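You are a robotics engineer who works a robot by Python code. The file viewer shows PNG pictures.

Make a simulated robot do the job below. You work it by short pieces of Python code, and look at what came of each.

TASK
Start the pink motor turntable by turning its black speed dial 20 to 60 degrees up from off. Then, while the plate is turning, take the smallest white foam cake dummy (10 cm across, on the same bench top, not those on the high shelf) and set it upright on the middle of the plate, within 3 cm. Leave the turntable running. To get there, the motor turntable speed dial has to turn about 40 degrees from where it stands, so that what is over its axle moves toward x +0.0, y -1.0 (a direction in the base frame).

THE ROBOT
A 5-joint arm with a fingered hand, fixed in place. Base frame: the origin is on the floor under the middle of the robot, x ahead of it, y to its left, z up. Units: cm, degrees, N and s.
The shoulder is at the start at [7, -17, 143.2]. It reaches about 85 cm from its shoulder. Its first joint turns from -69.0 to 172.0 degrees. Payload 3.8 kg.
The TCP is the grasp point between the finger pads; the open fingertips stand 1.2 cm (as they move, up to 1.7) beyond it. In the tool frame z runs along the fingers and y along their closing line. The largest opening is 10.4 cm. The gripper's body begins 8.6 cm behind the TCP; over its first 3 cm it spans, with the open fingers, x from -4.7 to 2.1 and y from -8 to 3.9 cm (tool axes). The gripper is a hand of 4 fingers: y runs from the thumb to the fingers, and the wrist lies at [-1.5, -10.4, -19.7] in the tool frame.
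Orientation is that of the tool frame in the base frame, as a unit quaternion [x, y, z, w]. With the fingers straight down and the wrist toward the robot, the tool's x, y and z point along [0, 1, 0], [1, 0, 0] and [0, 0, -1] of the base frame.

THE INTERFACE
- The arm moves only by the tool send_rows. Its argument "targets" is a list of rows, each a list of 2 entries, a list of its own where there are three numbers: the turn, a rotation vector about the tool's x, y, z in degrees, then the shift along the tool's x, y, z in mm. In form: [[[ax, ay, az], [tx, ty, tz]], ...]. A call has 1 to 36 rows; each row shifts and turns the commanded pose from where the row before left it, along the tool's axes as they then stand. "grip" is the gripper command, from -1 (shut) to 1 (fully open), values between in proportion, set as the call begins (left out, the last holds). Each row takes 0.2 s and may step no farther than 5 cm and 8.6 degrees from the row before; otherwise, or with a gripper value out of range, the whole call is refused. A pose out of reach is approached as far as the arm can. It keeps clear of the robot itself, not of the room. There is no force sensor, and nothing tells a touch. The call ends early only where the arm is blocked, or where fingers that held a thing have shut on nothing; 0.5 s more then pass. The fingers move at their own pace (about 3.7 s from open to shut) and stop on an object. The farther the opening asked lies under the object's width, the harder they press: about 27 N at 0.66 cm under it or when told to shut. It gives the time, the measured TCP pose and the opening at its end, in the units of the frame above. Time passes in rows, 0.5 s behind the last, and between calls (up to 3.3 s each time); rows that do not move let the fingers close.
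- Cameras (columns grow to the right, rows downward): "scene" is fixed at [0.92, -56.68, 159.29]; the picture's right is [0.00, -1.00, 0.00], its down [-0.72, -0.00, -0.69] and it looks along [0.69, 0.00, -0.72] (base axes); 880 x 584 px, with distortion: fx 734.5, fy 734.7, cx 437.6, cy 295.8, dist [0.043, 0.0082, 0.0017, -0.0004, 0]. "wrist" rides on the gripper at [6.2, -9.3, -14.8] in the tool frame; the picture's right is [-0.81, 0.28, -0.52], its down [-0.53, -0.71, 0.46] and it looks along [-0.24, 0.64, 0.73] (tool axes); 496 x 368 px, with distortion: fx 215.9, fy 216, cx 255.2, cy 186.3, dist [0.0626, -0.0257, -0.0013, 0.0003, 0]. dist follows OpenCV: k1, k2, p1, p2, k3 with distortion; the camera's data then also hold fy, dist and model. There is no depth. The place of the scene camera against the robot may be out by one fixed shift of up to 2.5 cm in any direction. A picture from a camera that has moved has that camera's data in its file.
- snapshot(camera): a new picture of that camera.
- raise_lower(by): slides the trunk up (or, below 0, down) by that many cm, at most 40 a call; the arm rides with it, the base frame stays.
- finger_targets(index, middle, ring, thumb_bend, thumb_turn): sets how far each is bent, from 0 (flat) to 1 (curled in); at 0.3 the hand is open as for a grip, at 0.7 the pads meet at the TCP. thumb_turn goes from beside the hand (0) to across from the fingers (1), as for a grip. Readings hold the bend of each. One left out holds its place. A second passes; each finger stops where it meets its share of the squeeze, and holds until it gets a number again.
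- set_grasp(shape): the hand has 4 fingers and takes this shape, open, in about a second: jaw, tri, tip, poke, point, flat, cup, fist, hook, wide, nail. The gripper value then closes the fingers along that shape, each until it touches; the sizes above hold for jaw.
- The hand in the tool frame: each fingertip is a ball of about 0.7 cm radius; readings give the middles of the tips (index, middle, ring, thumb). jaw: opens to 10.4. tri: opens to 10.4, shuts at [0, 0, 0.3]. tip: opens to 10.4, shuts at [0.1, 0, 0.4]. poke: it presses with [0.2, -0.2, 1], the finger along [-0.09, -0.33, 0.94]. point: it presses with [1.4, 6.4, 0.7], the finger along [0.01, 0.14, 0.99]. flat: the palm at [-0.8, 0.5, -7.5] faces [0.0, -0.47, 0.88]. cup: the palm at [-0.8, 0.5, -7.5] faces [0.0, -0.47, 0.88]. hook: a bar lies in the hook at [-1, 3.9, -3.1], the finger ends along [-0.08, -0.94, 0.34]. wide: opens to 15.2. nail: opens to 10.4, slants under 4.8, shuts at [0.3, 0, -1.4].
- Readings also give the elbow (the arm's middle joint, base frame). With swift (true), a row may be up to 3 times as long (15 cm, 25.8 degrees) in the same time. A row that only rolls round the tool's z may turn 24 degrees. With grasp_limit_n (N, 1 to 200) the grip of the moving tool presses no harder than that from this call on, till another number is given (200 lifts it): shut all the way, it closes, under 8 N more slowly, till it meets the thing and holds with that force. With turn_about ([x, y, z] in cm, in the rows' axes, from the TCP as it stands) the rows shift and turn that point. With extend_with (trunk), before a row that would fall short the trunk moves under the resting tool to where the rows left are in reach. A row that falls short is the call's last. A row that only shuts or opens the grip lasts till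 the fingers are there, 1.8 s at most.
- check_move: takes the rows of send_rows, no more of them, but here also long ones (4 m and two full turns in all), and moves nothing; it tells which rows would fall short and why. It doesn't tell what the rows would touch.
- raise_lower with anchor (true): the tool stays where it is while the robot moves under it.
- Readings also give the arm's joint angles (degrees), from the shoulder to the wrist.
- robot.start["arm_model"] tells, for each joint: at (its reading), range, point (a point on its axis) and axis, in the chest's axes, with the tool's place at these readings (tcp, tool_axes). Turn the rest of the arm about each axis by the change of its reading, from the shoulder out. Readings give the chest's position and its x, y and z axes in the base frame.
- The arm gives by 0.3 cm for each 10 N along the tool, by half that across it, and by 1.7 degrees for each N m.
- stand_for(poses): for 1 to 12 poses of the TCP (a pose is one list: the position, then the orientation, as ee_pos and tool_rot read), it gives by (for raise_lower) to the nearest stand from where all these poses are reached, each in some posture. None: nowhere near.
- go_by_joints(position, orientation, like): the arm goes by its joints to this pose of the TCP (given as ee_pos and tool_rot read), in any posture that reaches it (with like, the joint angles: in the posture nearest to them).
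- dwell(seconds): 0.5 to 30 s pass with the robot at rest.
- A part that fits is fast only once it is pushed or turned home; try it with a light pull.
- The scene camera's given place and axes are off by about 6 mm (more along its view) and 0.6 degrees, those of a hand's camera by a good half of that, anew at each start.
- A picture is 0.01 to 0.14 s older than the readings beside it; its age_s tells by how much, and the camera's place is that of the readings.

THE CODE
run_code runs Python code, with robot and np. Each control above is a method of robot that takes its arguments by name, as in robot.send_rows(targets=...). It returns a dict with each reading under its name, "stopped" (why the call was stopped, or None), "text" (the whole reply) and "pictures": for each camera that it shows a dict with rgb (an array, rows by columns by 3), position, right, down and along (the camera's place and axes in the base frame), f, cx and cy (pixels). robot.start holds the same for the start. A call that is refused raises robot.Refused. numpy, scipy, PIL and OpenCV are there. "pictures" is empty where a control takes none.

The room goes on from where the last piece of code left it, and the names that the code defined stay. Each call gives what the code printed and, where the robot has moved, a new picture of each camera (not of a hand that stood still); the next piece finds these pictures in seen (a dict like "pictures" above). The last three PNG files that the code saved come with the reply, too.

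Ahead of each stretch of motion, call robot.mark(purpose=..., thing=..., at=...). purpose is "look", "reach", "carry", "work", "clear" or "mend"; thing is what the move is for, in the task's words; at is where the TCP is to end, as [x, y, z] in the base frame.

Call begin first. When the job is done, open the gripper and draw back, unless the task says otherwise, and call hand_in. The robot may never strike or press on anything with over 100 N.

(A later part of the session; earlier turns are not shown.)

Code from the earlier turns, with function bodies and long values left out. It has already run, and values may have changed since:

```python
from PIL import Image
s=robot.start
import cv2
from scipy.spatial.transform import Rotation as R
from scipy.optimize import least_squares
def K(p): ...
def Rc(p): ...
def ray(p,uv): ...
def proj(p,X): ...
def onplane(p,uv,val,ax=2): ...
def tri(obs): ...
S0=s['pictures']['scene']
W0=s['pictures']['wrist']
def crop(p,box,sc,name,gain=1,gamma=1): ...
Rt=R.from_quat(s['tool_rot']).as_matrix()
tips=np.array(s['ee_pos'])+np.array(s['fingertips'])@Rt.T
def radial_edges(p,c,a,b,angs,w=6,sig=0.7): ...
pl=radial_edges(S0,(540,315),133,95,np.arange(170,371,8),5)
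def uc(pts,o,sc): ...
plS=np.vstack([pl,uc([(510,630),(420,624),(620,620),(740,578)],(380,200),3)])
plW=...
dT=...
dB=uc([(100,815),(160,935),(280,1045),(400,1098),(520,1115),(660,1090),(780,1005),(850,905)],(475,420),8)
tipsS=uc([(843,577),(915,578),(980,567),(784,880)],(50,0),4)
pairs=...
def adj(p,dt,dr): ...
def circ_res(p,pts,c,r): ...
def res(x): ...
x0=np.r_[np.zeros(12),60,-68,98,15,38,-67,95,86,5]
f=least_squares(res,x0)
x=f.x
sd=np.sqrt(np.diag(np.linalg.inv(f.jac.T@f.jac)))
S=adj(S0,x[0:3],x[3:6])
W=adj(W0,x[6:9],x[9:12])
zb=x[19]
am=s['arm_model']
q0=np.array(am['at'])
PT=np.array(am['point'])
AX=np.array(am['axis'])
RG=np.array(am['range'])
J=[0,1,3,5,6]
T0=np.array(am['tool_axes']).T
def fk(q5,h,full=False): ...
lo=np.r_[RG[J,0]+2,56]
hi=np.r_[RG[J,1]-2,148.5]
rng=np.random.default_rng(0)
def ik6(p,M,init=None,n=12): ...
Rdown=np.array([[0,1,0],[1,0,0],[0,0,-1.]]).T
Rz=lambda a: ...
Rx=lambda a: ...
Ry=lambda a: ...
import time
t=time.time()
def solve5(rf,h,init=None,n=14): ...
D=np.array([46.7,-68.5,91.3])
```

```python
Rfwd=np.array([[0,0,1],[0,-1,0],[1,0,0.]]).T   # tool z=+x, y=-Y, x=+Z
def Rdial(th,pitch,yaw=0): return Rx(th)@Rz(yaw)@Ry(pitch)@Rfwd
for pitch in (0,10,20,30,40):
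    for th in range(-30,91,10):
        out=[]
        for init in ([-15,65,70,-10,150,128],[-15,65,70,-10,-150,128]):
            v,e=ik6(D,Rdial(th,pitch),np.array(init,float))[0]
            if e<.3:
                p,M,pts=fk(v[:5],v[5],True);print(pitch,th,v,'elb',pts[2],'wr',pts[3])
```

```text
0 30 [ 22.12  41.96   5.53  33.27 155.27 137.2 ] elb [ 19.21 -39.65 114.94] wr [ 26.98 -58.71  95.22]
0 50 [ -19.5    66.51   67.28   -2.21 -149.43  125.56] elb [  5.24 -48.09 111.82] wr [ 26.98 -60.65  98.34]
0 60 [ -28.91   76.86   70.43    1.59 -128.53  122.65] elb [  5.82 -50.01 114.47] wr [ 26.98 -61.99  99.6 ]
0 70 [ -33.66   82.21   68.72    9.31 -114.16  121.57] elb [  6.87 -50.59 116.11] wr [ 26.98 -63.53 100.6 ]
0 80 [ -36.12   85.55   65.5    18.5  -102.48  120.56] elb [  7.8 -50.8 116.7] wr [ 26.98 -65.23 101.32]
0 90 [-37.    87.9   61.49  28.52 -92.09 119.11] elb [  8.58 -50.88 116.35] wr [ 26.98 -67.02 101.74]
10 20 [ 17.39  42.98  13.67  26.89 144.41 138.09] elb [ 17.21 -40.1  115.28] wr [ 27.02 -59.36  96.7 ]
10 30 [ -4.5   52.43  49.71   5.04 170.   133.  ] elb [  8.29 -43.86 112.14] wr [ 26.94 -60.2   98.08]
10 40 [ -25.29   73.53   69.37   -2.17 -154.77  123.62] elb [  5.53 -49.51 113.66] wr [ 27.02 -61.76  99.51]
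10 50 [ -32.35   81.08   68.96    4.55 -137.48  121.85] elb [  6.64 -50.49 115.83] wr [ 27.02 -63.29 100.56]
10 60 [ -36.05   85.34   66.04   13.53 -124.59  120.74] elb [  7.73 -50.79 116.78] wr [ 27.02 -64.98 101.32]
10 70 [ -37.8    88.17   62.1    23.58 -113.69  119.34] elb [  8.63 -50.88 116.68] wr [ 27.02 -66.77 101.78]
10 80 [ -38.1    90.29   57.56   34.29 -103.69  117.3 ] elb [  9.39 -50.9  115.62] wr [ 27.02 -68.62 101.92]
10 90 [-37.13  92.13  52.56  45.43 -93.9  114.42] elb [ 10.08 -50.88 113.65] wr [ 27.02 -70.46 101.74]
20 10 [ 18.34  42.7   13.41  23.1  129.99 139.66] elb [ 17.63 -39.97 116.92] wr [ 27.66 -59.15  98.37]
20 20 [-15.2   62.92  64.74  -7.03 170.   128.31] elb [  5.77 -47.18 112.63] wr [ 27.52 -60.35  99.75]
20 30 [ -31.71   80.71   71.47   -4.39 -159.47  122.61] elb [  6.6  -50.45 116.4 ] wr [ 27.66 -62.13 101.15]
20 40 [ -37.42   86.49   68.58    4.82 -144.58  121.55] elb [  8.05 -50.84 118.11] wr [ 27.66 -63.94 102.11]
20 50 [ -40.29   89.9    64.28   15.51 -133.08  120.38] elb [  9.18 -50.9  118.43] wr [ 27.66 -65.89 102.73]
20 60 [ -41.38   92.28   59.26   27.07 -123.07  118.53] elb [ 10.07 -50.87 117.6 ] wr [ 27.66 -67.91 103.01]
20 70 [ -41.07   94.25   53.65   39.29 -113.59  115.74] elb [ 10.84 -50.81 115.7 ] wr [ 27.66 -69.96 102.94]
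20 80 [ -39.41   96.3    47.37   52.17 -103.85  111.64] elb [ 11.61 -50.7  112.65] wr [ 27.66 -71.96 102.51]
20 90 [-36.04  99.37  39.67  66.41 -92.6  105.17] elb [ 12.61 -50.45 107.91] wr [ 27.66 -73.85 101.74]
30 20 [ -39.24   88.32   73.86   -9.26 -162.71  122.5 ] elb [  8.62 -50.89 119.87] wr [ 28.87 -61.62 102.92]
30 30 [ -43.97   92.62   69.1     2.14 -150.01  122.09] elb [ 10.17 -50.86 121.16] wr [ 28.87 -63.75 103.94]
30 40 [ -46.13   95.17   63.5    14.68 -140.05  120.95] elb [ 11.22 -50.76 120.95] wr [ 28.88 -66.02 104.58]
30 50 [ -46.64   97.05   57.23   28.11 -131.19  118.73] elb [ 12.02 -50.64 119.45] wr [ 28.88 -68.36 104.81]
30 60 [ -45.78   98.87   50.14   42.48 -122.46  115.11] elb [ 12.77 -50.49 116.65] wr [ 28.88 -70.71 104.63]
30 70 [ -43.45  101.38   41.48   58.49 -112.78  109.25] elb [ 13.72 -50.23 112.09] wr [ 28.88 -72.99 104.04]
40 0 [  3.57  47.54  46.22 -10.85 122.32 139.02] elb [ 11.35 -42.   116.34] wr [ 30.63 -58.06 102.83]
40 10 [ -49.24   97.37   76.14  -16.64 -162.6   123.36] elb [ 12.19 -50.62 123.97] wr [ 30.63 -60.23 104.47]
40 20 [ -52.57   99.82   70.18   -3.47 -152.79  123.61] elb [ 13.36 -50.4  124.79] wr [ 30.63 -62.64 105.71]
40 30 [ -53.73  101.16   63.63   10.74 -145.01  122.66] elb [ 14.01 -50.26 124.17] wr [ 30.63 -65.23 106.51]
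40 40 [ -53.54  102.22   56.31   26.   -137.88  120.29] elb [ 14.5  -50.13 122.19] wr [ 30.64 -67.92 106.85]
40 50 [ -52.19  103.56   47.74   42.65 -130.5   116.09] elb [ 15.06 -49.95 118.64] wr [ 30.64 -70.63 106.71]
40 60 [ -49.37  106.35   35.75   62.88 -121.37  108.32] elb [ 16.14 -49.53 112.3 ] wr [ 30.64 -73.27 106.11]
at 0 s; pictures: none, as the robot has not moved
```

```python
def Rg(yaw,pitch,th=0): return Rz(yaw)@Rx(th)@Ry(pitch)@Rfwd
def grasp_sol(P,pitch,th,h,init=None,n=10):
    up=Rg(0,pitch,th)[2]
    out=[]
    for q,e in solve5(lambda p,M:np.r_[p-P,30*(M[2]-up)],h,init,n):
        p,M,pts=fk(q,h,True);A=M@Rg(0,pitch,th).T
        out.append((q,e,np.degrees(np.arctan2(A[1,0],A[0,0])),pts))
    return out
for h in (121,130):
 for pitch in (15,30,45,60,75,90):
  for nm,P in (('pick',[39.2,-67.2,91.5]),('left',[42,-50,91.5]),('right',[39,-84,91.5]),('plate',[58.8,-68.4,102.5])):
    for q,e,yaw,pts in grasp_sol(np.array(P),pitch,0,h):
        if e<.5 and q[0]<25: print(h,pitch,nm,q,'yaw %.0f'%yaw,'wr',pts[3])
```

```text
121 15 pick [-12.69  67.28  33.33  58.65 147.74] yaw 40 wr [ 17.59 -71.63  95.16]
121 15 left [-24.26  70.82  62.86  57.08 142.51] yaw 67 wr [ 24.73 -63.74  95.16]
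121 15 right [  9.89  63.32  17.69  25.26 144.97] yaw -4 wr [ 20.34 -72.23  95.16]
121 15 plate [ 12.67  61.2   72.72 -31.23 141.76] yaw -4 wr [ 40.18 -56.57 106.16]
121 30 pick [-24.34  75.71  42.06  51.05 145.23] yaw 44 wr [ 19.15 -72.18 100.07]
121 30 left [-32.09  81.32  67.33  52.22 136.83] yaw 73 wr [ 26.84 -64.03 100.06]
121 30 left [ -60.89  110.83  124.61  -86.75 -138.89] yaw -13 wr [ 26.88 -35.93 100.07]
121 30 right [  0.18  66.17  56.59 -48.33 157.02] yaw -40 wr [ 32.01 -64.56 100.07]
121 30 right [-18.01  74.31  49.86 -11.11 165.87] yaw -14 wr [ 24.   -69.42  99.98]
121 30 plate [ -51.8   116.55   71.1   -23.06 -146.27] yaw 0 wr [ 40.92 -58.05 111.07]
121 45 pick [-34.77  84.54  46.68  46.73 141.18] yaw 51 wr [ 21.64 -72.27 104.39]
121 45 pick [   8.22   56.39   86.87 -105.49  151.7 ] yaw -60 wr [ 40.79 -48.99 104.39]
121 45 left [-39.36  92.15  69.03  50.79 128.39] yaw 84 wr [ 30.01 -63.79 104.39]
121 45 left [ -11.51   57.34  123.51 -100.84  147.6 ] yaw -23 wr [ 32.4  -34.45 104.39]
121 45 right [ 24.88  60.22  44.49 -63.91 131.54] yaw -50 wr [ 37.5  -65.78 104.39]
121 45 plate [ -52.75  117.85   57.86    3.67 -161.46] yaw 16 wr [ 41.49 -62.53 115.39]
121 60 pick [-43.69  92.84  47.78  46.08 132.98] yaw 62 wr [ 24.72 -72.09 107.83]
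121 60 pick [  24.32   52.44   72.08 -113.    137.96] yaw -68 wr [ 44.83 -53.02 107.69]
121 60 left [-45.92 102.49  68.44  52.97 113.93] yaw 101 wr [ 33.92 -62.97 107.83]
121 60 plate [ -61.29  123.51   42.01   23.83 -169.85] yaw 28 wr [ 44.04 -64.48 118.84]
121 75 pick [-49.92  99.23  47.03  48.26 116.95] yaw 79 wr [ 27.72 -71.69 110.16]
121 75 left [-51.68 111.48  66.39  58.96  89.06] yaw 129 wr [ 37.96 -61.65 110.16]
121 90 pick [-52.   102.16  46.76  52.06  90.74] yaw 104 wr [ 29.46 -71.25 111.22]
121 90 left [-58.14 119.07  62.03  70.62  50.05] yaw 170 wr [ 41.58 -60.55 111.22]
130 15 pick [ -5.5   56.09  27.63  50.65 138.45] yaw 28 wr [ 17.14 -67.12  95.16]
130 15 left [-21.42  57.23  61.92  44.63 133.98] yaw 52 wr [ 21.83 -58.93  95.16]
130 15 plate [ 14.93  53.52  55.26  -8.58 133.42] yaw 4 wr [ 38.74 -59.21 106.16]
130 30 pick [-19.44  64.23  44.98  34.97 138.72] yaw 31 wr [ 18.54 -67.48 100.06]
130 30 left [-29.88  66.86  72.3   31.93 131.26] yaw 55 wr [ 23.27 -58.71 100.06]
130 30 right [ 15.94  56.78  18.94   1.3  132.17] yaw -18 wr [ 25.24 -68.59 100.06]
130 30 plate [ 20.16  51.43  65.2  -41.7  124.03] yaw -10 wr [ 43.16 -54.9  111.06]
130 45 pick [-31.75  73.73  57.83  19.9  140.55] yaw 32 wr [ 20.94 -66.45 104.39]
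130 45 pick [ -7.11  55.92  85.4  -80.27 154.09] yaw -42 wr [ 34.98 -49.42 104.39]
130 45 right [ 22.73  55.8   29.43 -36.99 126.55] yaw -37 wr [ 33.2  -66.67 104.39]
130 60 pick [ 16.41  48.42  68.   -98.69 140.33] yaw -61 wr [ 42.82 -52.36 107.83]
130 60 pick [-44.79  85.63  66.66   7.15 145.37] yaw 34 wr [ 24.12 -64.73 107.83]
130 60 left [-44.74  89.01  83.83  15.93 123.36] yaw 70 wr [ 28.37 -56.91 107.83]
130 60 left [ -7.24  46.52 110.42 -95.22 129.28] yaw -19 wr [ 34.95 -36.44 107.83]
130 75 pick [-55.19  96.31  66.78   7.13 140.93] yaw 45 wr [ 27.17 -64.53 110.16]
130 75 left [-50.08  98.64  84.35  16.56 109.48] yaw 88 wr [ 31.35 -56.21 110.16]
130 75 left [   8.29   40.     99.5  -113.    117.31] yaw -30 wr [ 41.6  -37.66 110.13]
130 90 pick [-58.05 100.5   65.94   9.82 120.18] yaw 66 wr [ 29.04 -64.37 111.22]
130 90 left [-52.07 103.16  84.34  20.25  84.  ] yaw 114 wr [ 33.07 -55.62 111.22]
at 0 s; pictures: none, as the robot has not moved
```

```python
p0=np.array(s['ee_pos'])
for nm,a,b in (('IP',(241.4,197.1),(610/2.5,705/2.5)),('MCP',(233.4,158.4),(670/2.5,640/2.5)),('tip',(245.6,219.6),(565/2.5,757/2.5))):
    X,e=tri([(S,a),(W,b)]);print(nm,Rt.T@(X-p0),e)
for yaw in (-25,-15,0,15,25):
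  for pitch in (-10,0,10,20,30,40):
    row=[]
    for th in range(-40,61,10):
        best=None
        for init in ([-15,65,70,-10,150,128],[15,45,20,20,130,138],[-35,85,50,40,140,118],[10,55,80,-80,140,122]):
            v,e=ik6(D,Rdial(th,pitch,yaw),np.array(init,float))[0]
            if e<.6 and v[4]>0:
                p,M,pts=fk(v[:5],v[5],True)
                if pts[3][2]>93: best=(best or '')+'(h%.0f r%.0f)'%(v[5],v[4]) if '(h%.0f r%.0f)'%(v[5],v[4]) not in (best or '') else best
        if best: row.append('%d:%s'%(th,best))
    print('yaw',yaw,'pitch',pitch,' '.join(row))
```

```text
IP [ 0.21 -4.77 -1.31] [np.float64(0.0817077691014089), np.float64(0.08170776910140135)]
MCP [ 0.55 -3.84 -4.56] [np.float64(0.1385795828961364), np.float64(0.13857958289612954)]
tip [ 0.08 -5.79  0.55] [np.float64(0.037300731666750554), np.float64(0.03730073166675518)]
yaw -25 pitch -10 30:(h70 r121)
yaw -25 pitch 0 
yaw -25 pitch 10 
yaw -25 pitch 20 20:(h131 r164) 30:(h146 r142)
yaw -25 pitch 30 -10:(h111 r170) 0:(h119 r163) 10:(h129 r154) 20:(h143 r141)
yaw -25 pitch 40 -30:(h104 r169) -20:(h108 r156) -10:(h116 r150) 0:(h126 r144) 10:(h138 r136) 50:(h90 r84) 60:(h98 r84)
yaw -15 pitch -10 
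yaw -15 pitch 0 40:(h143 r159)
yaw -15 pitch 10 30:(h135 r170)(h143 r146)
yaw -15 pitch 20 20:(h132 r164)
yaw -15 pitch 30 0:(h120 r170) 10:(h132 r152)
yaw -15 pitch 40 -20:(h113 r170) -10:(h119 r155) 0:(h129 r142) 10:(h144 r124)
yaw 0 pitch -10 
yaw 0 pitch 0 30:(h137 r155)
yaw 0 pitch 10 20:(h138 r144) 30:(h133 r170)
yaw 0 pitch 20 10:(h140 r130) 20:(h128 r170)
yaw 0 pitch 30 0:(h141 r112) 10:(h125 r170)
yaw 0 pitch 40 0:(h139 r122)(h143 r112)
yaw 15 pitch -10 
yaw 15 pitch 0 
yaw 15 pitch 10 0:(h131 r132) 10:(h130 r147) 20:(h127 r163)
yaw 15 pitch 20 -20:(h134 r102) -10:(h134 r116) 0:(h131 r133) 10:(h127 r154)
yaw 15 pitch 30 -20:(h138 r94) -10:(h136 r114) 0:(h127 r144) 10:(h123 r167)
yaw 15 pitch 40 -20:(h141 r85) -10:(h130 r127) 0:(h123 r161)
yaw 25 pitch -10 
yaw 25 pitch 0 
yaw 25 pitch 10 -10:(h124 r132) 0:(h123 r145) 10:(h121 r158) 20:(h120 r170)
yaw 25 pitch 20 -40:(h131 r86) -30:(h131 r100) -20:(h129 r115) -10:(h126 r131) 0:(h122 r147) 10:(h120 r162)
yaw 25 pitch 30 -40:(h136 r75) -30:(h135 r90) -20:(h131 r111) -10:(h125 r133) 0:(h121 r152) 10:(h119 r167)
yaw 25 pitch 40 -30:(h140 r79) -20:(h131 r111) -10:(h124 r140) 0:(h121 r157) 10:(h119 r170)
at 0 s; pictures: none, as the robot has not moved
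```

```python
for pitch in (20,30,40,50,60):
  for nm,P in (('pick',[39.2,-67.2,91.5]),('left',[42,-50,91.5]),('right',[39,-83,91.5]),('plate',[58.8,-68.4,102.5])):
    for yaw in range(-50,41,10):
        v,e=ik6(np.array(P),Rg(yaw,pitch),np.array([-50,110,70,-20,-150,118.]))[0]
        if e<.3: print(pitch,nm,yaw,v)
```

```text
20 pick -40 [ -31.61   81.91  103.33  -85.66 -163.58  116.84]
20 pick -30 [ -59.04  100.04   99.56  -75.1  -134.13  120.88]
20 pick 40 [ -15.17  119.23    6.21   85.21 -163.45   68.2 ]
20 left -20 [ -44.21  100.49  132.46  -99.19 -149.47  112.66]
20 right -30 [ -64.    101.81   65.39  -41.92 -128.96  117.25]
20 right 10 [ -28.22  108.88    4.41   56.35 -162.42   80.05]
20 plate 0 [ -35.74  109.79   76.24  -25.99 -154.91  113.25]
20 plate 10 [ -26.39  105.73   70.52   -9.22 -166.03  109.36]
20 plate 20 [ -23.28  109.45   59.08   11.81 -166.56  102.38]
30 pick -30 [ -36.8    80.74   98.47  -69.91 -168.7   123.1 ]
30 right -20 [ -36.72   85.9    61.01  -24.51 -170.    118.72]
30 plate 0 [ -52.41  116.84   71.08  -23.47 -145.57  121.23]
30 plate 10 [ -38.72  110.84   67.92   -8.28 -161.84  115.49]
30 plate 20 [ -32.69  110.97   58.94   10.44 -168.15  109.54]
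40 right -10 [ -48.96   93.15   53.9    -8.3  -166.61  119.29]
40 plate 10 [ -52.5   117.04   63.28   -6.37 -155.97  121.73]
40 plate 20 [ -43.46  114.76   56.93    9.98 -166.96  115.49]
40 plate 30 [ -39.58  121.18   35.91   39.18 -167.13  101.56]
50 right 0 [ -56.24   98.2    44.73    7.85 -169.7   118.46]
50 plate 20 [ -55.62  119.71   53.     10.34 -163.96  121.34]
at 0 s; pictures: none, as the robot has not moved
```

```python
def dial_sol(P,th,yaw,h,init=None,n=10):
    yd=Rdial(th,0,yaw)[:,1];out=[]
    for q,e in solve5(lambda p,M:np.r_[p-P,30*(M[:,1]-yd)],h,init,n):
        p,M,pts=fk(q,h,True);z=Rz(-yaw)@Rx(-th)@M[:,2]
        out.append((q,e,np.degrees(np.arctan2(-z[2],z[0])),pts))
    return out
for h in (127,130,133,136,139):
  for yaw in (0,5,10,15,20):
    row=[]
    for th in range(-30,41,10):
        r=[]
        for init in ([-15,62,60,0,140],[10,45,20,25,120]):
            q,e,pi,pts=dial_sol(D,th,yaw,h,np.array(init,float))[0]
            if e<.2 and pi<55 and q[4]>0 and pts[3][2]>92: r.append('%.0f'%pi)
        row.append('%d:%s'%(th,'/'.join(sorted(set(r)))))
    print('h',h,'yaw',yaw,'  '.join(row))
```

```text
h 127 yaw 0 -30:  -20:  -10:46  0:36  10:28  20:  30:  40:
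h 127 yaw 5 -30:  -20:  -10:45  0:35  10:27  20:19  30:  40:
h 127 yaw 10 -30:  -20:  -10:43  0:34  10:25  20:16  30:  40:
h 127 yaw 15 -30:  -20:53  -10:41  0:30  10:19  20:10  30:  40:
h 127 yaw 20 -30:  -20:50  -10:37  0:10/18  10:  20:  30:  40:
h 130 yaw 0 -30:  -20:  -10:49  0:37  10:27  20:18  30:  40:
h 130 yaw 5 -30:  -20:  -10:46  0:35  10:25  20:16  30:  40:
h 130 yaw 10 -30:  -20:  -10:44  0:32  10:21  20:12  30:  40:
h 130 yaw 15 -30:  -20:  -10:40/9  0:25/7  10:8  20:  30:  40:
h 130 yaw 20 -30:15  -20:14/51  -10:18/31  0:  10:  20:  30:  40:
h 133 yaw 0 -30:  -20:  -10:53  0:38  10:27  20:17  30:9  40:
h 133 yaw 5 -30:  -20:  -10:49  0:35  10:23  20:14  30:6  40:
h 133 yaw 10 -30:  -20:  -10:45  0:10/30  10:15/8  20:  30:  40:
h 133 yaw 15 -30:  -20:18  -10:17/38  0:  10:  20:  30:  40:
h 133 yaw 20 -30:21  -20:22/52  -10:  0:  10:  20:  30:  40:
h 136 yaw 0 -30:  -20:  -10:  0:39  10:26  20:16  30:7  40:
h 136 yaw 5 -30:  -20:  -10:52  0:34  10:12/20  20:  30:  40:
h 136 yaw 10 -30:  -20:  -10:21/46  0:23  10:  20:  30:  40:
h 136 yaw 15 -30:  -20:25  -10:29/33  0:  10:  20:  30:  40:
h 136 yaw 20 -30:28  -20:30  -10:  0:  10:  20:  30:  40:
h 139 yaw 0 -30:  -20:  -10:  0:40  10:17/24  20:  30:  40:
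h 139 yaw 5 -30:  -20:  -10:  0:24/33  10:  20:  30:  40:
h 139 yaw 10 -30:  -20:  -10:30/47  0:  10:  20:  30:  40:
h 139 yaw 15 -30:  -20:33  -10:  0:  10:  20:  30:  40:
h 139 yaw 20 -30:  -20:40  -10:  0:  10:  20:  30:  40:
at 0 s; pictures: none, as the robot has not moved
```

```python
for h in (133,137):
 for pitch in (25,30,35,40,45):
  for nm,P in (('pick',[39.2,-67.2,92]),('left',[41,-51,92]),('right',[39,-83,92]),('plate',[58.8,-68.4,103]),('plate+2',[58.8,-68.4,105]),('left+13',[41,-51,105])):
    for q,e,yaw,pts in grasp_sol(np.array(P),pitch,0,h):
        if e<.5 and q[0]<45: print(h,pitch,nm,q,'yaw %.0f'%yaw,'wr',pts[3])
```

```text
133 25 pick [-12.39  57.9   37.98  37.53 135.86] yaw 27 wr [ 17.98 -66.2   98.98]
133 25 left [-25.91  59.58  65.92  35.58 129.83] yaw 50 wr [ 21.14 -58.55  98.98]
133 25 plate [ 17.26  51.08  58.96 -25.55 126.45] yaw -4 wr [ 41.05 -56.73 109.98]
133 25 plate+2 [ 16.85  52.48  63.03 -30.7  128.08] yaw -6 wr [ 41.41 -56.18 111.98]
133 25 left+13 [-29.78  79.64  62.58  59.59 139.42] yaw 74 wr [ 25.74 -65.79 111.98]
133 25 left+13 [ -61.26  110.27  125.55  -92.55 -134.3 ] yaw -17 wr [ 26.35 -35.62 111.99]
133 30 pick [-16.91  60.6   44.1   31.39 136.25] yaw 27 wr [ 18.57 -66.08 100.56]
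133 30 left [-28.72  62.68  69.68  30.81 129.05] yaw 51 wr [ 21.69 -58.34 100.56]
133 30 right [ 24.78  53.97   6.02   9.27 124.22] yaw -18 wr [ 25.06 -67.46 100.91]
133 30 plate [ 19.74  50.14  61.01 -35.53 122.85] yaw -8 wr [ 42.62 -55.56 111.56]
133 30 plate+2 [ 20.01  51.19  64.43 -40.49 123.85] yaw -10 wr [ 43.04 -55.04 113.56]
133 30 left+13 [-32.37  83.11  63.57  58.62 136.99] yaw 76 wr [ 26.62 -65.83 113.56]
133 30 left+13 [ -52.09  100.89  126.59  -88.16 -150.31] yaw -16 wr [ 26.75 -36.05 113.57]
133 35 pick [-21.19  63.44  49.77  25.05 136.92] yaw 27 wr [ 19.29 -65.73 102.09]
133 35 left [-31.42  65.88  73.17  26.15 128.35] yaw 52 wr [ 22.32 -58.04 102.08]
133 35 right [ 15.42  55.17  21.81  -6.13 130.06] yaw -20 wr [ 26.63 -67.34 102.08]
133 35 plate [ 23.16  48.94  61.26 -43.8  118.4 ] yaw -11 wr [ 44.19 -54.8  113.08]
133 35 plate+2 [ 23.86  49.79  64.16 -48.36 118.94] yaw -13 wr [ 44.61 -54.36 115.08]
133 35 left+13 [-34.9   86.62  64.26  58.01 134.23] yaw 79 wr [ 27.62 -65.81 115.09]
133 35 left+13 [ -41.1    88.31  126.89  -86.01 -170.  ] yaw -15 wr [ 27.25 -36.26 114.56]
133 40 pick [-25.37  66.46  55.23  18.26 138.08] yaw 27 wr [ 20.15 -65.14 103.53]
133 40 left [-34.04  69.21  76.4   21.62 127.74] yaw 53 wr [ 23.02 -57.63 103.53]
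133 40 right [ 14.83  55.26  29.27 -21.87 130.98] yaw -27 wr [ 29.48 -66.37 103.53]
133 40 plate [ 27.06  47.74  60.1  -50.36 113.39] yaw -14 wr [ 45.66 -54.45 114.53]
133 40 plate+2 [ 27.98  48.48  62.64 -54.53 113.61] yaw -15 wr [ 46.03 -54.11 116.53]
133 40 left+13 [ -16.48   63.09  125.65 -100.43  158.01] yaw -26 wr [ 31.01 -34.65 116.53]
133 40 left+13 [-37.37  90.13  64.67  57.77 131.04] yaw 83 wr [ 28.73 -65.72 116.53]
133 45 pick [-14.98  58.26  84.49 -65.31 154.34] yaw -30 wr [ 31.41 -50.66 104.89]
133 45 pick [-29.64  69.76  60.82  10.5  140.17] yaw 25 wr [ 21.17 -64.22 104.89]
133 45 left [-36.59  72.64  79.39  17.22 127.18] yaw 54 wr [ 23.78 -57.14 104.89]
133 45 right [ 20.77  54.4   27.6  -31.06 126.06] yaw -33 wr [ 32.03 -66.1  104.89]
133 45 plate [ 31.16  46.67  57.87 -55.44 107.92] yaw -15 wr [ 46.99 -54.45 115.88]
133 45 plate+2 [ 32.19  47.35  60.19 -59.27 107.92] yaw -16 wr [ 47.3  -54.19 117.88]
133 45 left+13 [-39.78  93.63  64.82  57.91 127.29] yaw 88 wr [ 29.95 -65.56 117.89]
133 45 left+13 [  -7.4    56.31  123.31 -109.11  148.27] yaw -31 wr [ 33.52 -34.32 117.89]
137 25 pick [ -6.37  52.17  31.83  35.49 130.83] yaw 21 wr [ 18.19 -64.03  98.98]
137 25 left [-22.44  52.54  63.23  31.18 125.54] yaw 43 wr [ 20.38 -56.15  98.98]
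137 25 plate [ 19.89  47.79  48.86 -15.22 122.06] yaw -1 wr [ 40.52 -57.58 109.98]
137 25 plate+2 [ 18.26  49.5   54.28 -20.41 124.43] yaw -2 wr [ 40.75 -57.19 111.98]
137 25 left+13 [-29.64  74.21  64.62  51.84 137.02] yaw 67 wr [ 24.12 -63.9  111.98]
137 30 pick [-11.43  54.6   39.82  27.81 131.48] yaw 21 wr [ 18.8  -63.93 100.56]
137 30 left [-25.25  55.14  68.1   24.87 124.9 ] yaw 44 wr [ 20.9  -55.76 100.56]
137 30 plate [ 20.9   47.52  52.25 -25.16 119.57] yaw -5 wr [ 41.89 -56.53 111.56]
137 30 plate+2 [ 20.01  48.91  56.98 -30.42 121.42] yaw -6 wr [ 42.23 -56.06 113.56]
137 30 left+13 [-32.29  77.71  66.22  50.08 135.13] yaw 69 wr [ 24.91 -63.96 113.56]
137 35 pick [-15.9   57.05  47.15  19.62 132.39] yaw 21 wr [ 19.59 -63.46 102.09]
137 35 left [-27.84  57.76  72.77  18.32 124.45] yaw 44 wr [ 21.48 -55.18 102.08]
137 35 plate [ 23.23  46.83  53.66 -33.88 116.09] yaw -8 wr [ 43.39 -55.71 113.08]
137 35 plate+2 [ 22.93  47.95  57.79 -38.96 117.46] yaw -10 wr [ 43.78 -55.26 115.08]
137 35 left+13 [ -61.49  108.15  122.04  -81.48 -143.53] yaw -12 wr [ 26.47 -37.32 115.09]
137 35 left+13 [-34.87  81.27  67.49  48.72 132.98] yaw 72 wr [ 25.82 -63.96 115.09]
137 40 pick [-19.98  59.54  54.39  10.14 133.96] yaw 19 wr [ 20.61 -62.53 103.53]
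137 40 left [-30.23  60.36  77.37  11.3  124.27] yaw 43 wr [ 22.14 -54.38 103.53]
137 40 plate [ 26.44  45.95  53.38 -41.08 111.8 ] yaw -10 wr [ 44.88 -55.23 114.53]
137 40 plate+2 [ 26.52  46.9   57.05 -45.88 112.8 ] yaw -12 wr [ 45.27 -54.83 116.53]
137 40 left+13 [ -48.35   93.24  122.48  -76.25 -167.44] yaw -9 wr [ 26.78 -38.16 116.54]
137 40 left+13 [-32.14  74.15 122.7  -81.49 170.  ] yaw -14 wr [ 27.96 -37.29 117.  ]
137 45 pick [-23.71  61.94  62.72  -3.12 137.23] yaw 14 wr [ 22.11 -60.72 104.89]
137 45 left [-32.38  62.83  82.13   3.29 124.54] yaw 42 wr [ 22.86 -53.24 104.89]
137 45 plate [ 30.18  45.08  51.7  -46.74 106.84] yaw -12 wr [ 46.28 -55.08 115.88]
137 45 plate+2 [ 30.47  45.91  55.07 -51.27 107.57] yaw -13 wr [ 46.64 -54.75 117.88]
137 45 left+13 [-39.8   88.45  69.06  47.25 127.5 ] yaw 79 wr [ 27.95 -63.8  117.89]
137 45 left+13 [-17.73  59.84 121.45 -94.24 152.58] yaw -22 wr [ 30.98 -35.72 117.89]
at 0 s; pictures: none, as the robot has not moved
```

```python
from scipy.spatial.transform import Slerp
def rows_from(start,poses):
    p,M=start;out=[]
    for a,B in poses:
        out.append([[float(v) for v in np.degrees(R.from_matrix(M.T@B).as_rotvec())],[float(v) for v in 10*M.T@(a-p)]]);p,M=a,B
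    return out
def pose(r): return np.array(r['ee_pos']),R.from_quat(r['tool_rot']).as_matrix()
def qof(r): return np.array(r['joint angles'])[J]
def steps(rows): return max(np.linalg.norm(r[0]) for r in rows),max(np.linalg.norm(r[1]) for r in rows)
def handsph(gap):
    sp=[]
    y=gap/2+.7; zt=.9-.075*(y-3.2)**2
    def seg(a,b,r1,r2,n=5):
        for t in np.linspace(0,1,n): sp.append(np.r_[np.array(a)*(1-t)+np.array(b)*t,r1*(1-t)+r2*t])
    for xx in (.7,-1.1,-2.9):
        mid=[xx,2.9+(y-2.9)*.5+1.8,-3.2+zt*.4]
        seg([xx,y,zt],mid,.75,.95);seg(mid,[xx*1.15,2.7,-7],.95,1.3)
        seg([xx*.8-.3,2,-8],[xx*.6-.5,-3,-13],1.9,2.4)
    seg([0,-y,zt],[.3,-3,-9],.8,2.0,8)
    seg([-1.5,-6.5,-14.5],[-1.5,-10.4,-19.7],4.2,4.2,3)
    sp.append([6.6,-10.2,-15.8,2.6])
    return np.array(sp)
ZB=86.5;PL=np.array([58.83,-68.44,97.5]);DUM=np.array([39.2,-67.2]);XF=48.
def sd_cyl(P,c,r,z0,z1):
    a=np.linalg.norm(P[:,:2]-c[:2],axis=1)-r;b=np.maximum(z0-P[:,2],P[:,2]-z1)
    return np.hypot(np.maximum(a,0),np.maximum(b,0))+np.minimum(np.maximum(a,b),0)
def sd_box(P,l,u):
    d=np.maximum(np.array(l)-P,P-np.array(u));return np.linalg.norm(np.maximum(d,0),axis=1)+np.minimum(d.max(1),0)
def clear(p,M,gap,dum):
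    sp=handsph(gap);P=p+sp[:,:3]@M.T;r=sp[:,3]
    return np.array([(P[:,2]-ZB-r).min(),(sd_cyl(P,PL,14.9,PL[2]-.8,PL[2])-r).min(),(sd_box(P,[XF,-80,ZB],[70,-57.2,96])-r).min(),(sd_cyl(P,dum,5.05,ZB,ZB+7.8)-r).min()])
H=135.2
G1=np.array([39.2,-67.2,92.0])
q,e,yaw1,_=grasp_sol(G1,35,0,H,np.array([-18,60,48,22,134.]))[0];print(q,yaw1)
A1=G1+Rz(yaw1)@[-6.5,0,6.0]
qa,e,yawa,_=grasp_sol(A1,35,0,H,q)[0];print(A1,qa,yawa)
def blend_path(qs,qe,h,n,pf=None):
    ps=fk(qs,h)[0];pe=fk(qe,h)[0];out=[];Q=[]
    for k in range(1,n+1):
        u=k/n;t=.5*u+.5*(3*u*u-2*u**3)
        qq=qs*(1-t)+qe*t;P=ps*(1-t)+pe*t+(pf(t) if pf else 0)
        f=least_squares(lambda v:np.r_[5*(fk(v,h)[0]-P),.1*(v-qq)],qq)
        out.append(fk(f.x,h));Q.append(f.x)
    return out,Q
path,Q=blend_path(q0[J],qa,H,20,lambda t:np.array([0,0,3*np.sin(np.pi*t)]))
for (p,M),q_ in zip(path,Q): print(p,q_,clear(p,M,15.2,DUM))
rows=rows_from(fk(q0[J],H),path);print(steps(rows))
c=robot.check_move(targets=rows);print(c)
```

```text
[-18.51  59.96  48.84  21.6  134.6 ] 23.56952256114892
[ 33.24 -69.8   98.  ] [-25.02  68.07  36.1   47.5  138.19] 35.908168943699124
[ 57.77 -40.94 107.36] [-52.12 135.92  88.97   2.58 138.37] [21.   14.28 17.21 26.45]
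[ 56.88 -41.99 107.36] [-51.18 132.71  88.19   5.08 138.32] [20.8  13.08 16.11 25.53]
[ 55.83 -43.22 107.35] [-50.08 128.89  87.1    8.09 138.25] [20.54 11.8  14.88 24.46]
[ 54.66 -44.61 107.31] [-48.84 124.57  85.61  11.61 138.18] [20.24 10.53 13.57 23.28]
[ 53.37 -46.13 107.24] [-47.54 119.93  83.63  15.61 138.12] [19.88  9.4  12.25 22.  ]
[ 51.99 -47.76 107.11] [-46.29 115.21  81.12  20.   138.1 ] [19.46  8.53 10.98 20.64]
[ 50.53 -49.48 106.91] [-45.16 110.66  78.18  24.52 138.13] [18.97  7.97  9.85 19.24]
[ 49.01 -51.26 106.61] [-44.18 106.38  74.97  28.84 138.2 ] [18.41  7.41  8.94 17.65]
[ 47.46 -53.09 106.2 ] [-43.28 102.33  71.66  32.69 138.29] [17.78  6.78  8.28 15.6 ]
[ 45.88 -54.95 105.67] [-42.36  98.44  68.35  35.92 138.37] [17.09  6.09  7.59 13.32]
[ 44.31 -56.8  105.03] [-41.32  94.61  65.09  38.51 138.42] [16.33  5.33  6.83 11.05]
[ 42.75 -58.63 104.29] [-40.03  90.77  61.87  40.52 138.44] [15.5   4.5   6.    8.99]
[ 41.23 -60.42 103.46] [-38.44  86.91  58.61  42.11 138.43] [14.62  3.62  5.22  7.28]
[ 39.76 -62.14 102.58] [-36.53  83.11  55.23  43.42 138.39] [13.71  2.71  5.02  6.  ]
[ 38.38 -63.77 101.68] [-34.41  79.52  51.71  44.57 138.35] [12.78  1.94  5.5   5.  ]
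[ 37.08 -65.29 100.8 ] [-32.22  76.29  48.13  45.56 138.3 ] [11.86  2.64  6.47  4.16]
[ 35.91 -66.67  99.96] [-30.1   73.52  44.63  46.36 138.27] [10.99  3.8   7.46  3.76]
[ 34.86 -67.9   99.2 ] [-28.14  71.24  41.36  46.94 138.24] [10.21  4.87  8.34  4.05]
[ 33.97 -68.95  98.54] [-26.43  69.43  38.48  47.31 138.21] [9.53 6.07 9.2  4.84]
[ 33.24 -69.8   98.  ] [-25.02  68.07  36.1   47.5  138.19] [8.98 7.21 9.99 5.63]
(np.float64(4.994014458103698), np.float64(25.166126241494805))
{'stopped': None, 'text': 'every row is in reach\nfingertips at the last pose, as now bent (base frame): [[37.1, -74.2, 106.3], [36.5, -74.8, 104.8], [35.4, -75.5, 103.7], [29.9, -64.9, 105.9]]', 'every row is in reach': '', 'fingertips at the last pose, as now bent (base frame)': [[37.1, -74.2, 106.3], [36.5, -74.8, 104.8], [35.4, -75.5, 103.7], [29.9, -64.9, 105.9]], 'pictures': {}}
at 0 s; pictures: scene, wrist
```

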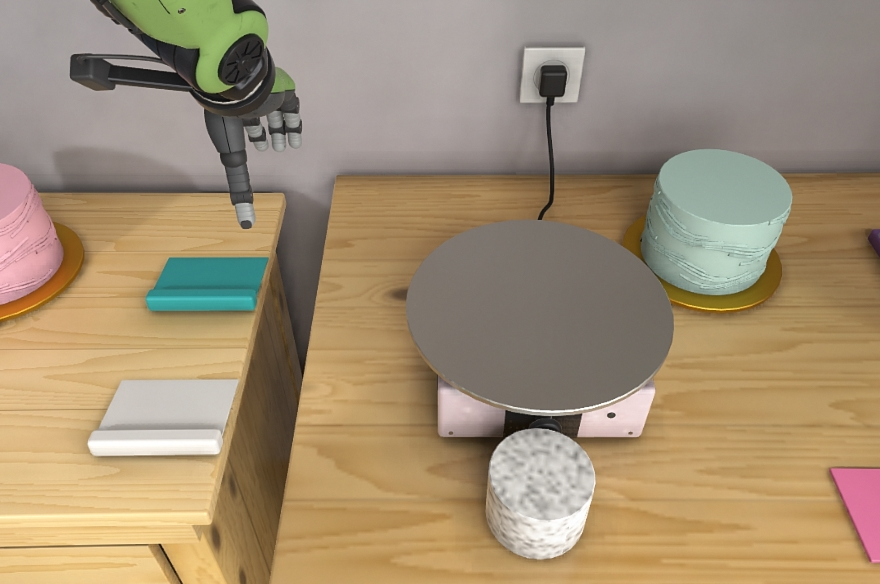

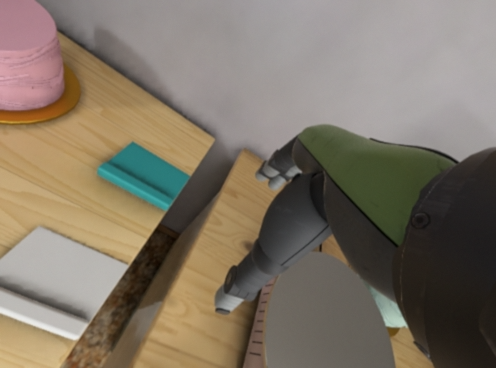

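```python
A1=G1+Rz(yaw1)@[-5.5,0,3.0]
qa,e,yawa,_=grasp_sol(A1,35,0,H,q)[0]
h0=143.22
path,Q=blend_path(q0[J],qa,h0,16,lambda t:np.array([0,0,2*np.sin(np.pi*t)]))
print(np.min([clear(p,M,15.2,DUM) for p,M in path],0))
cmd=pose(s)
rows=rows_from(cmd,path);print(steps(rows))
c=robot.check_move(targets=rows);print(c['text'])
log=[]
def show(r):
    print(r['text']);print('stopped',r['stopped']);log.append(r)
if 'every row is in reach' in c:
    robot.mark(purpose='reach',thing='white foam cake dummy that blocks the speed dial',at=[float(v) for v in G1])
    r=robot.set_grasp(shape='wide');show(r)
    r=robot.send_rows(targets=rows);show(r);cmd=path[-1];print(cmd[0],R.from_matrix(cmd[1]).as_quat(),Q[-1])
```

```text
[14.    6.6   9.63  8.15]
(np.float64(7.12374554871669), np.float64(31.384925468703774))
every row is in reach
fingertips at the last pose, as now bent (base frame): [[37.9, -74.1, 103.3], [37.1, -74.7, 101.9], [36.0, -75.3, 100.7], [31.4, -64.3, 102.9]]
time_s: 0.9
ee_pos: [58.37, -40.04, 115.26]
tool_rot: [0.707, 0.707, 0.0, 0.001]
finger_gap: 14.97
shape: wide
bend: [0.14, 0.17, 0.16, 0.0, 1.0]
fingertips: [[0.53, 8.22, -1.43], [-1.1, 8.11, -1.18], [-2.79, 7.93, -1.29], [-0.11, -8.31, -1.44]]
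joint angles: [-52.9, 138.5, 0.0, 89.5, 0.0, 0.6, 138.4]
elbow: [28.79, -39.63, 156.23]
trunk travel left (down, up): [-88.4, 5.6]
chest position: [-0.03, -0.03, 143.22]
chest axes: [[1.0, 0.0, -0.0001], [0.0, 1.0, 0.0003], [0.0001, -0.0003, 1.0]]
stopped None
time_s: 4.6
ee_pos: [34.25, -69.39, 103.08]
tool_rot: [0.854, 0.238, 0.445, -0.126]
finger_gap: 15.18
shape: wide
bend: [0.14, 0.16, 0.13, 0.0, 1.0]
fingertips: [[0.58, 8.18, -1.44], [-1.14, 8.34, -1.29], [-2.82, 8.41, -1.63], [-0.04, -8.31, -1.54]]
joint angles: [-23.0, 64.7, 0.0, 38.8, 0.0, 40.0, 136.9]
elbow: [4.05, -47.74, 128.58]
joints allow a turn about the tool's z of: [20.0, 0.0]
trunk travel left (down, up): [-88.4, 5.6]
chest position: [-0.04, -0.05, 143.22]
chest axes: [[1.0, 0.0, 0.0], [0.0, 1.0, 0.0004], [0.0, -0.0004, 1.0]]
stopped None
[ 34.16 -69.4  103.02] [ 0.85  0.24  0.44 -0.12] [-22.8   64.47  38.67  39.99 136.53]
at 5 s; pictures: scene, wrist
```

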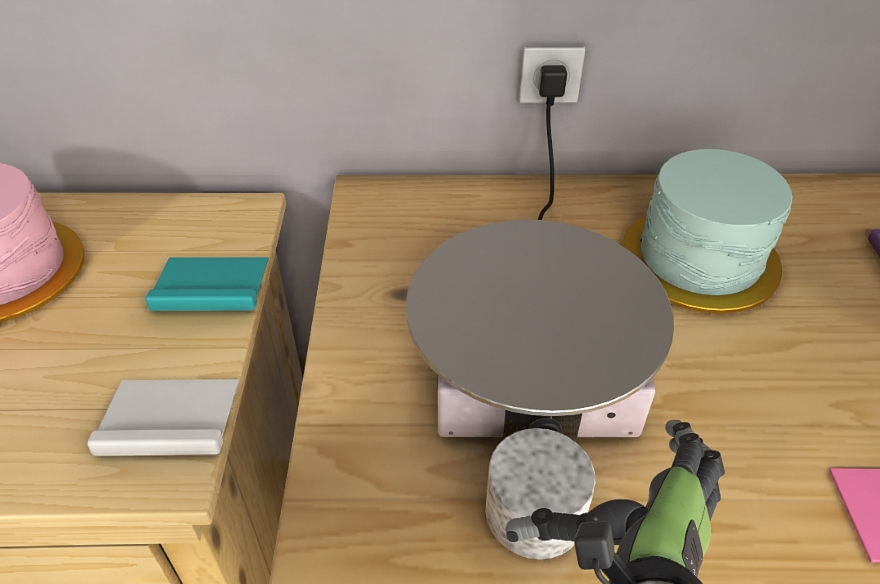

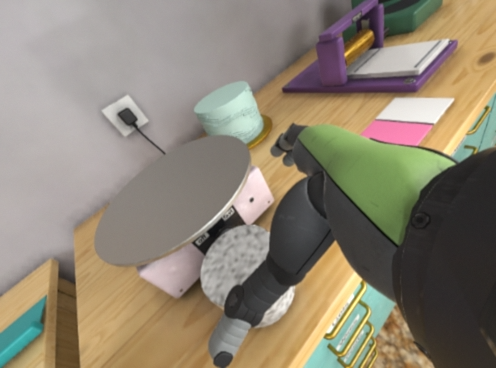

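```python
S1=seen['scene'];W1=seen['wrist'];r1=r
def adjW(p,r,x):
    M=pose(r)[1]@Rt.T
    return adj(p,M@x[6:9],M@x[9:12])
def circ(c,r,n=72,ax=2):
    t=np.linspace(0,2*np.pi,n);o=np.zeros((n,3));a,b=[i for i in range(3) if i!=ax];o[:,a]=r*np.cos(t);o[:,b]=r*np.sin(t);return o+c
def overlay(p,box,sc,name,sets,gamma=1):
    a=(p['rgb'][box[1]:box[3],box[0]:box[2]]/255.)**gamma
    v=cv2.resize((a*255).astype(np.uint8),None,fx=sc,fy=sc,interpolation=cv2.INTER_CUBIC)
    for P in sets:
        for u in proj(p,P):
            if np.abs(u).max()<3000: cv2.circle(v,(int((u[0]-box[0]+.5)*sc),int((u[1]-box[1]+.5)*sc)),2,(255,0,0),-1)
    Image.fromarray(v).save(name)
def tipsof(r):
    p,M=pose(r);return p+np.array(r['fingertips'])@M.T
overlay(adjW(W1,r1,x),(80,110,330,368),4,'c1.png',[circ(PL,14.78),circ([39.19,-67.17,94.32],5.04),circ([39.19,-67.17,86.55],5.04),tipsof(r1),[[48,-58.56,87.89],[48,-78.51,87.91],[48,-75.86,91.26]]])
overlay(adj(S1,x[:3],x[3:6]),(470,390,750,584),4,'c2.png',[tipsof(r1)])
crop(W1,(130,160,300,335),6,'c3.png',1,.8)
```

```text
at 5 s; pictures: c1.png, c2.png, c3.png
```

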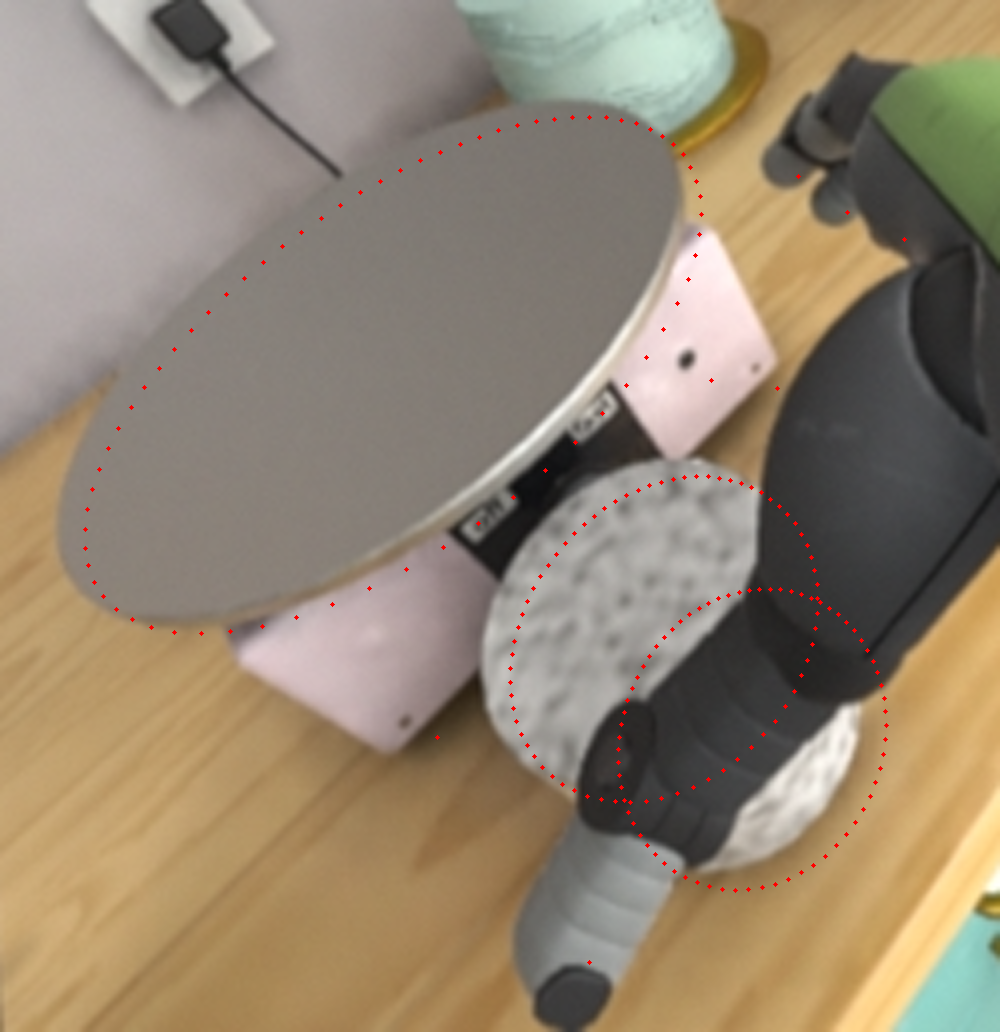

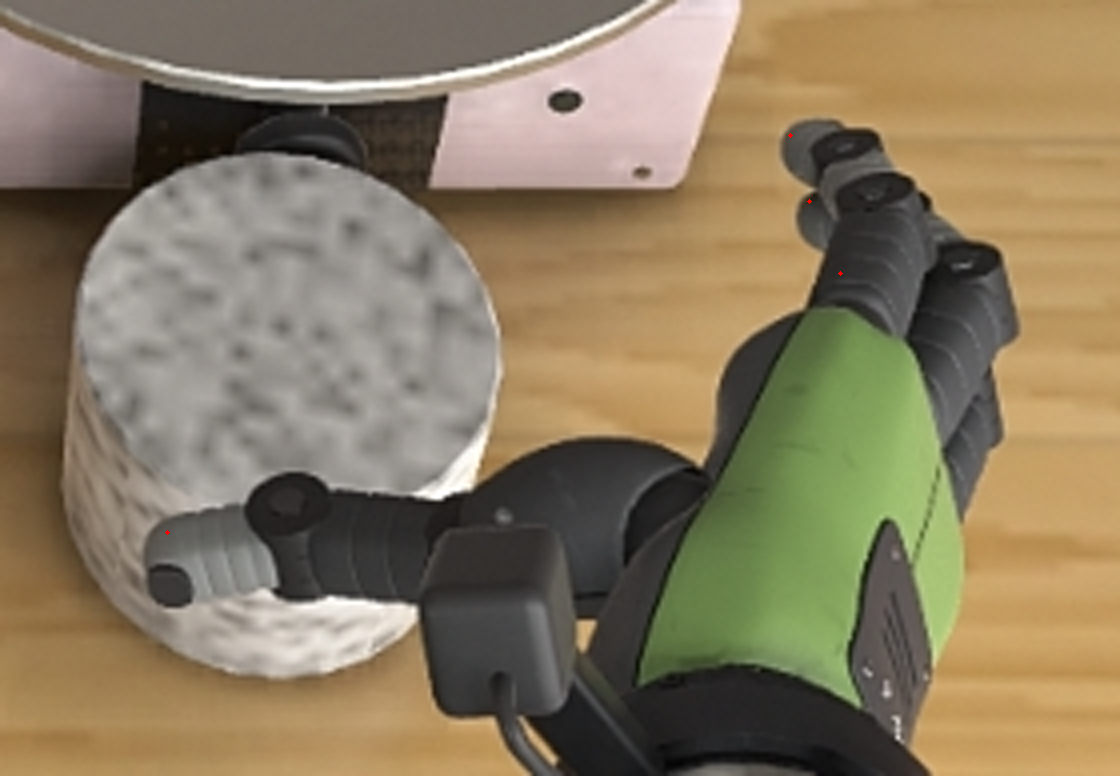

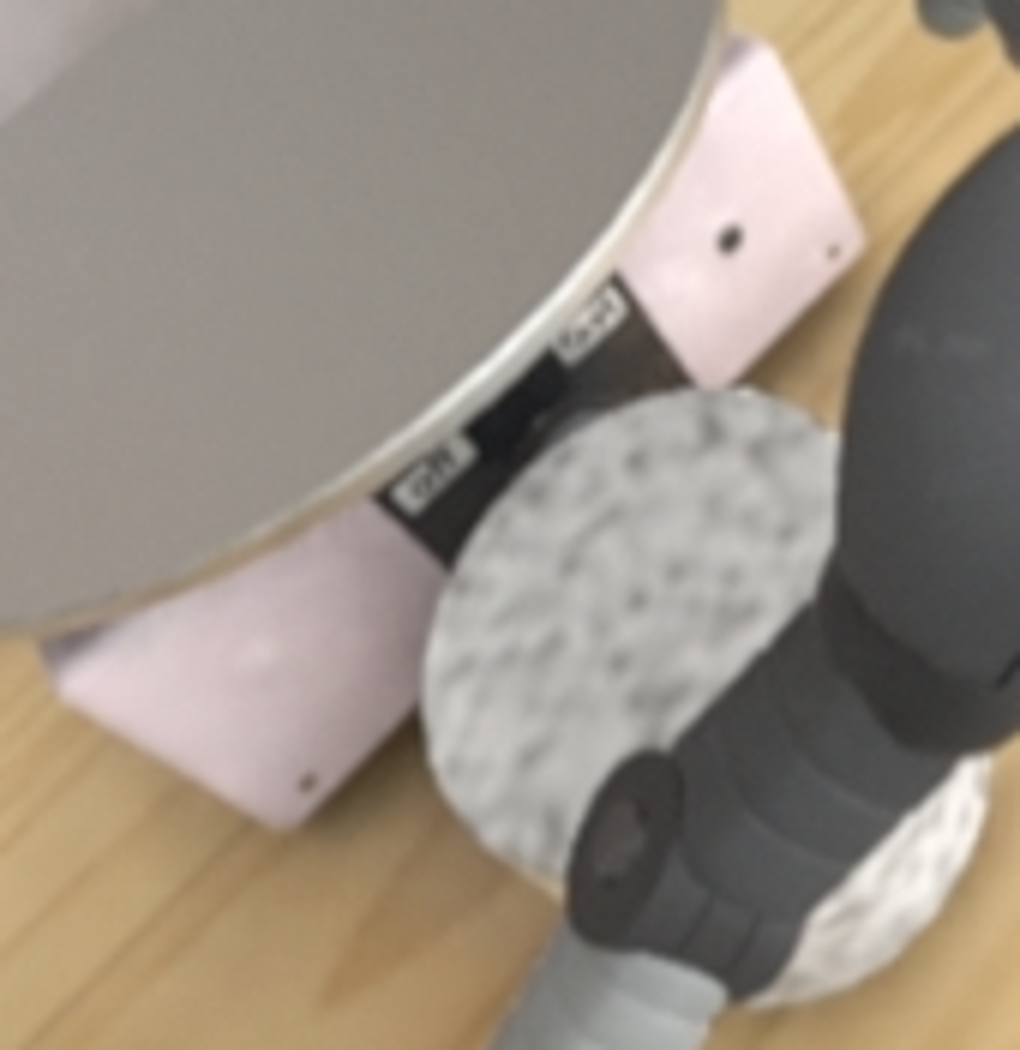

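```python
views={'S':(S0,None),'W0':(W0,s),'W1':(W1,r1)}
def cams(x): return {k:(adj(p,x[:3],x[3:6]) if r is None else adjW(p,r,x)) for k,(p,r) in views.items()}
u1=lambda pts:uc(pts,(80,110),4);u3=lambda pts:uc(pts,(130,160),6)
PTS={'bench':{'S':(336,176),'W0':pairs[0][1],'W1':(75,229)},
 'lcorner':{'S':pairs[1][0],'W0':pairs[1][1]},'teal':{'S':pairs[2][0],'W0':pairs[2][1]},'white':{'S':pairs[3][0],'W0':pairs[3][1]},
 'screwL':{'S':(450.4,432.7),'W1':u3([(307,781)])[0]},'screwR':{'S':(630.1,432.7),'W1':u3([(833,250)])[0]},'led':{'S':(610.9,414.8),'W1':u3([(729,239)])[0]},
 'pinkc':{'S':(829.5,467),'W1':(375.5,120.5)},'sockBL':{'S':(520,102),'W1':u1([(182,107)])[0]},'sockBR':{'S':(577,102),'W1':u1([(275,42)])[0]}}
PLE={'S':plS,'W0':plW,'W1':u1([(58,530),(75,455),(115,380),(200,285),(340,177),(450,125),(560,100),(640,117),(680,190),(655,275),(600,355),(510,445),(400,530),(280,592),(170,617),(90,598)])}
DTE={'S':dT,'W1':u3([(422,680),(445,575),(500,490),(580,422),(700,388),(780,403),(830,433),(440,780),(490,848),(550,892)])}
DBE={'S':dB,'W1':u3([(990,780),(975,860),(920,940),(850,988),(770,1005)])}
TIPS=[('S',tips,tipsS,2),('S',tipsof(r1)[[0,1,3]],uc([(812,152),(828,216),(180,553)],(470,390),4),1.5),('W1',tipsof(r1)[[0,1,3]],u1([(786,163),(835,202),(563,962)]),2.5)]
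def res(x):
    C=cams(x)
    r=[x[0:3]/1.3,x[3:6]/.4,x[6:9]/.25,x[9:12]/.25]
    for v,P,uv,sg in TIPS: r.append((proj(C[v],P)-uv).ravel()/sg)
    for nm,ob in PTS.items():
        X,_=tri([(C[v],uv) for v,uv in ob.items()])
        sg=.4 if nm in('screwL','screwR','led') else 1
        for v,uv in ob.items(): r.append((proj(C[v],X)[0]-uv)/sg)
    for v,uv in PLE.items(): r.append(circ_res(C[v],uv,x[12:15],x[15]))
    for v,uv in DTE.items(): r.append(circ_res(C[v],uv,x[16:19],x[20]))
    for v,uv in DBE.items(): r.append(circ_res(C[v],uv,np.r_[x[16:18],x[19]],x[20]))
    r.append([(x[20]-5.03)/.1])
    return np.concatenate(r)
def refit():
    global x,C
    f=least_squares(res,x,loss='soft_l1');x=f.x;sd=np.sqrt(np.diag(np.linalg.inv(f.jac.T@f.jac)));C=cams(x)
    print(x,sd,f.cost,sep='\n')
    for nm,ob in PTS.items():
        X,e=tri([(C[v],uv) for v,uv in ob.items()]);print(nm,X,np.array(e))
    for v,P,uv,sg in TIPS: print(v,(proj(C[v],P)-uv).ravel())
refit()
for uv in u1([(1000,815),(835,1030)]): print('front edge',onplane(C['W1'],uv,x[19]))
p1,M1=pose(r1)
for nm,a,b in (('thumb IP cap',(287,500),(618,762)),('nail',(170,585),(573,997))):
    X,e=tri([(C['S'],uc([a],(470,390),4)[0]),(C['W1'],u1([b])[0])]);print(nm,M1.T@(X-p1),e)
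def intool(p,uv,r,xv):
    a,M=pose(r);o,d=ray(p,uv);o=M.T@(o-a);d=M.T@d;return o+d*(xv-o[0])/d[0]
for nm,a,xv in (('DIP',(846,146),1.4),('PIP',(875,190),1.6),('MCP',(865,320),2),('th pad',(185,513),0),('th in',(345,492),0),('th in2',(455,495),0),('thenar',(540,445),0),('thenar',(620,438),0),('web',(705,470),0),('palm',(725,365),-1),('palm',(790,313),-1)):
    print(nm,intool(C['S'],uc([a],(470,390),4)[0],r1,xv))
```

```text
[  0.75  -0.43  -2.96   0.05  -0.96  -0.05  -0.06  -0.4    0.06   0.05   0.39  -0.06  58.24 -68.11  98.47  14.44  38.98 -66.84  95.39  87.83   4.93]
[0.18 0.25 0.22 0.18 0.17 0.16 0.13 0.11 0.14 0.11 0.2  0.16 0.17 0.11 0.13 0.06 0.2  0.09 0.29 0.36 0.04]
43.816670152512124
bench [ 97.29 -41.14  87.  ] [0.21 0.18 0.14]
lcorner [ 95.89 -32.76  84.65] [0.07 0.07]
teal [ 78.79 -19.3   86.58] [0.05 0.05]
white [ 57.25 -19.26  86.33] [0.1 0.1]
screwL [ 47.17 -58.47  89.78] [0.03 0.03]
screwR [ 46.71 -77.54  90.46] [0. 0.]
led [ 46.87 -75.03  93.44] [0.02 0.02]
pinkc [ 36.73 -91.86  98.57] [0.83 0.83]
sockBL [ 96.7  -68.99 100.6 ] [0.05 0.05]
sockBR [ 95.88 -77.06 101.05] [0.04 0.04]
S [-0.5   1.17 -0.42  0.01 -0.4   0.54 -0.84 -1.18]
S [-0.82 -0.3  -0.08  0.43  0.13  0.34]
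W1 [-0.23 -0.29 -0.14 -0.84 -0.53 -6.12]
front edge [ 30.14 -70.27  87.83]
front edge [ 30.44 -63.38  87.83]
thumb IP cap [ 0.41 -6.33 -2.51] [np.float64(0.05509732941200101), np.float64(0.055097329411981845)]
nail [-0.31 -8.83 -1.82] [np.float64(0.014261774300810907), np.float64(0.014261774300824535)]
DIP [ 1.4   7.76 -3.19]
PIP [ 1.6   6.55 -5.24]
MCP [ 2.    2.67 -8.97]
th pad [ 0.   -7.53 -0.51]
th in [-0.   -5.1  -2.57]
th in2 [-0.   -3.83 -4.4 ]
thenar [-0.   -1.8  -4.44]
thenar [-0.   -0.73 -5.5 ]
web [ 0.   -0.46 -7.53]
palm [-1.    3.06 -3.91]
palm [-1.    5.12 -3.57]
at 5 s; pictures: none, as the robot has not moved
```

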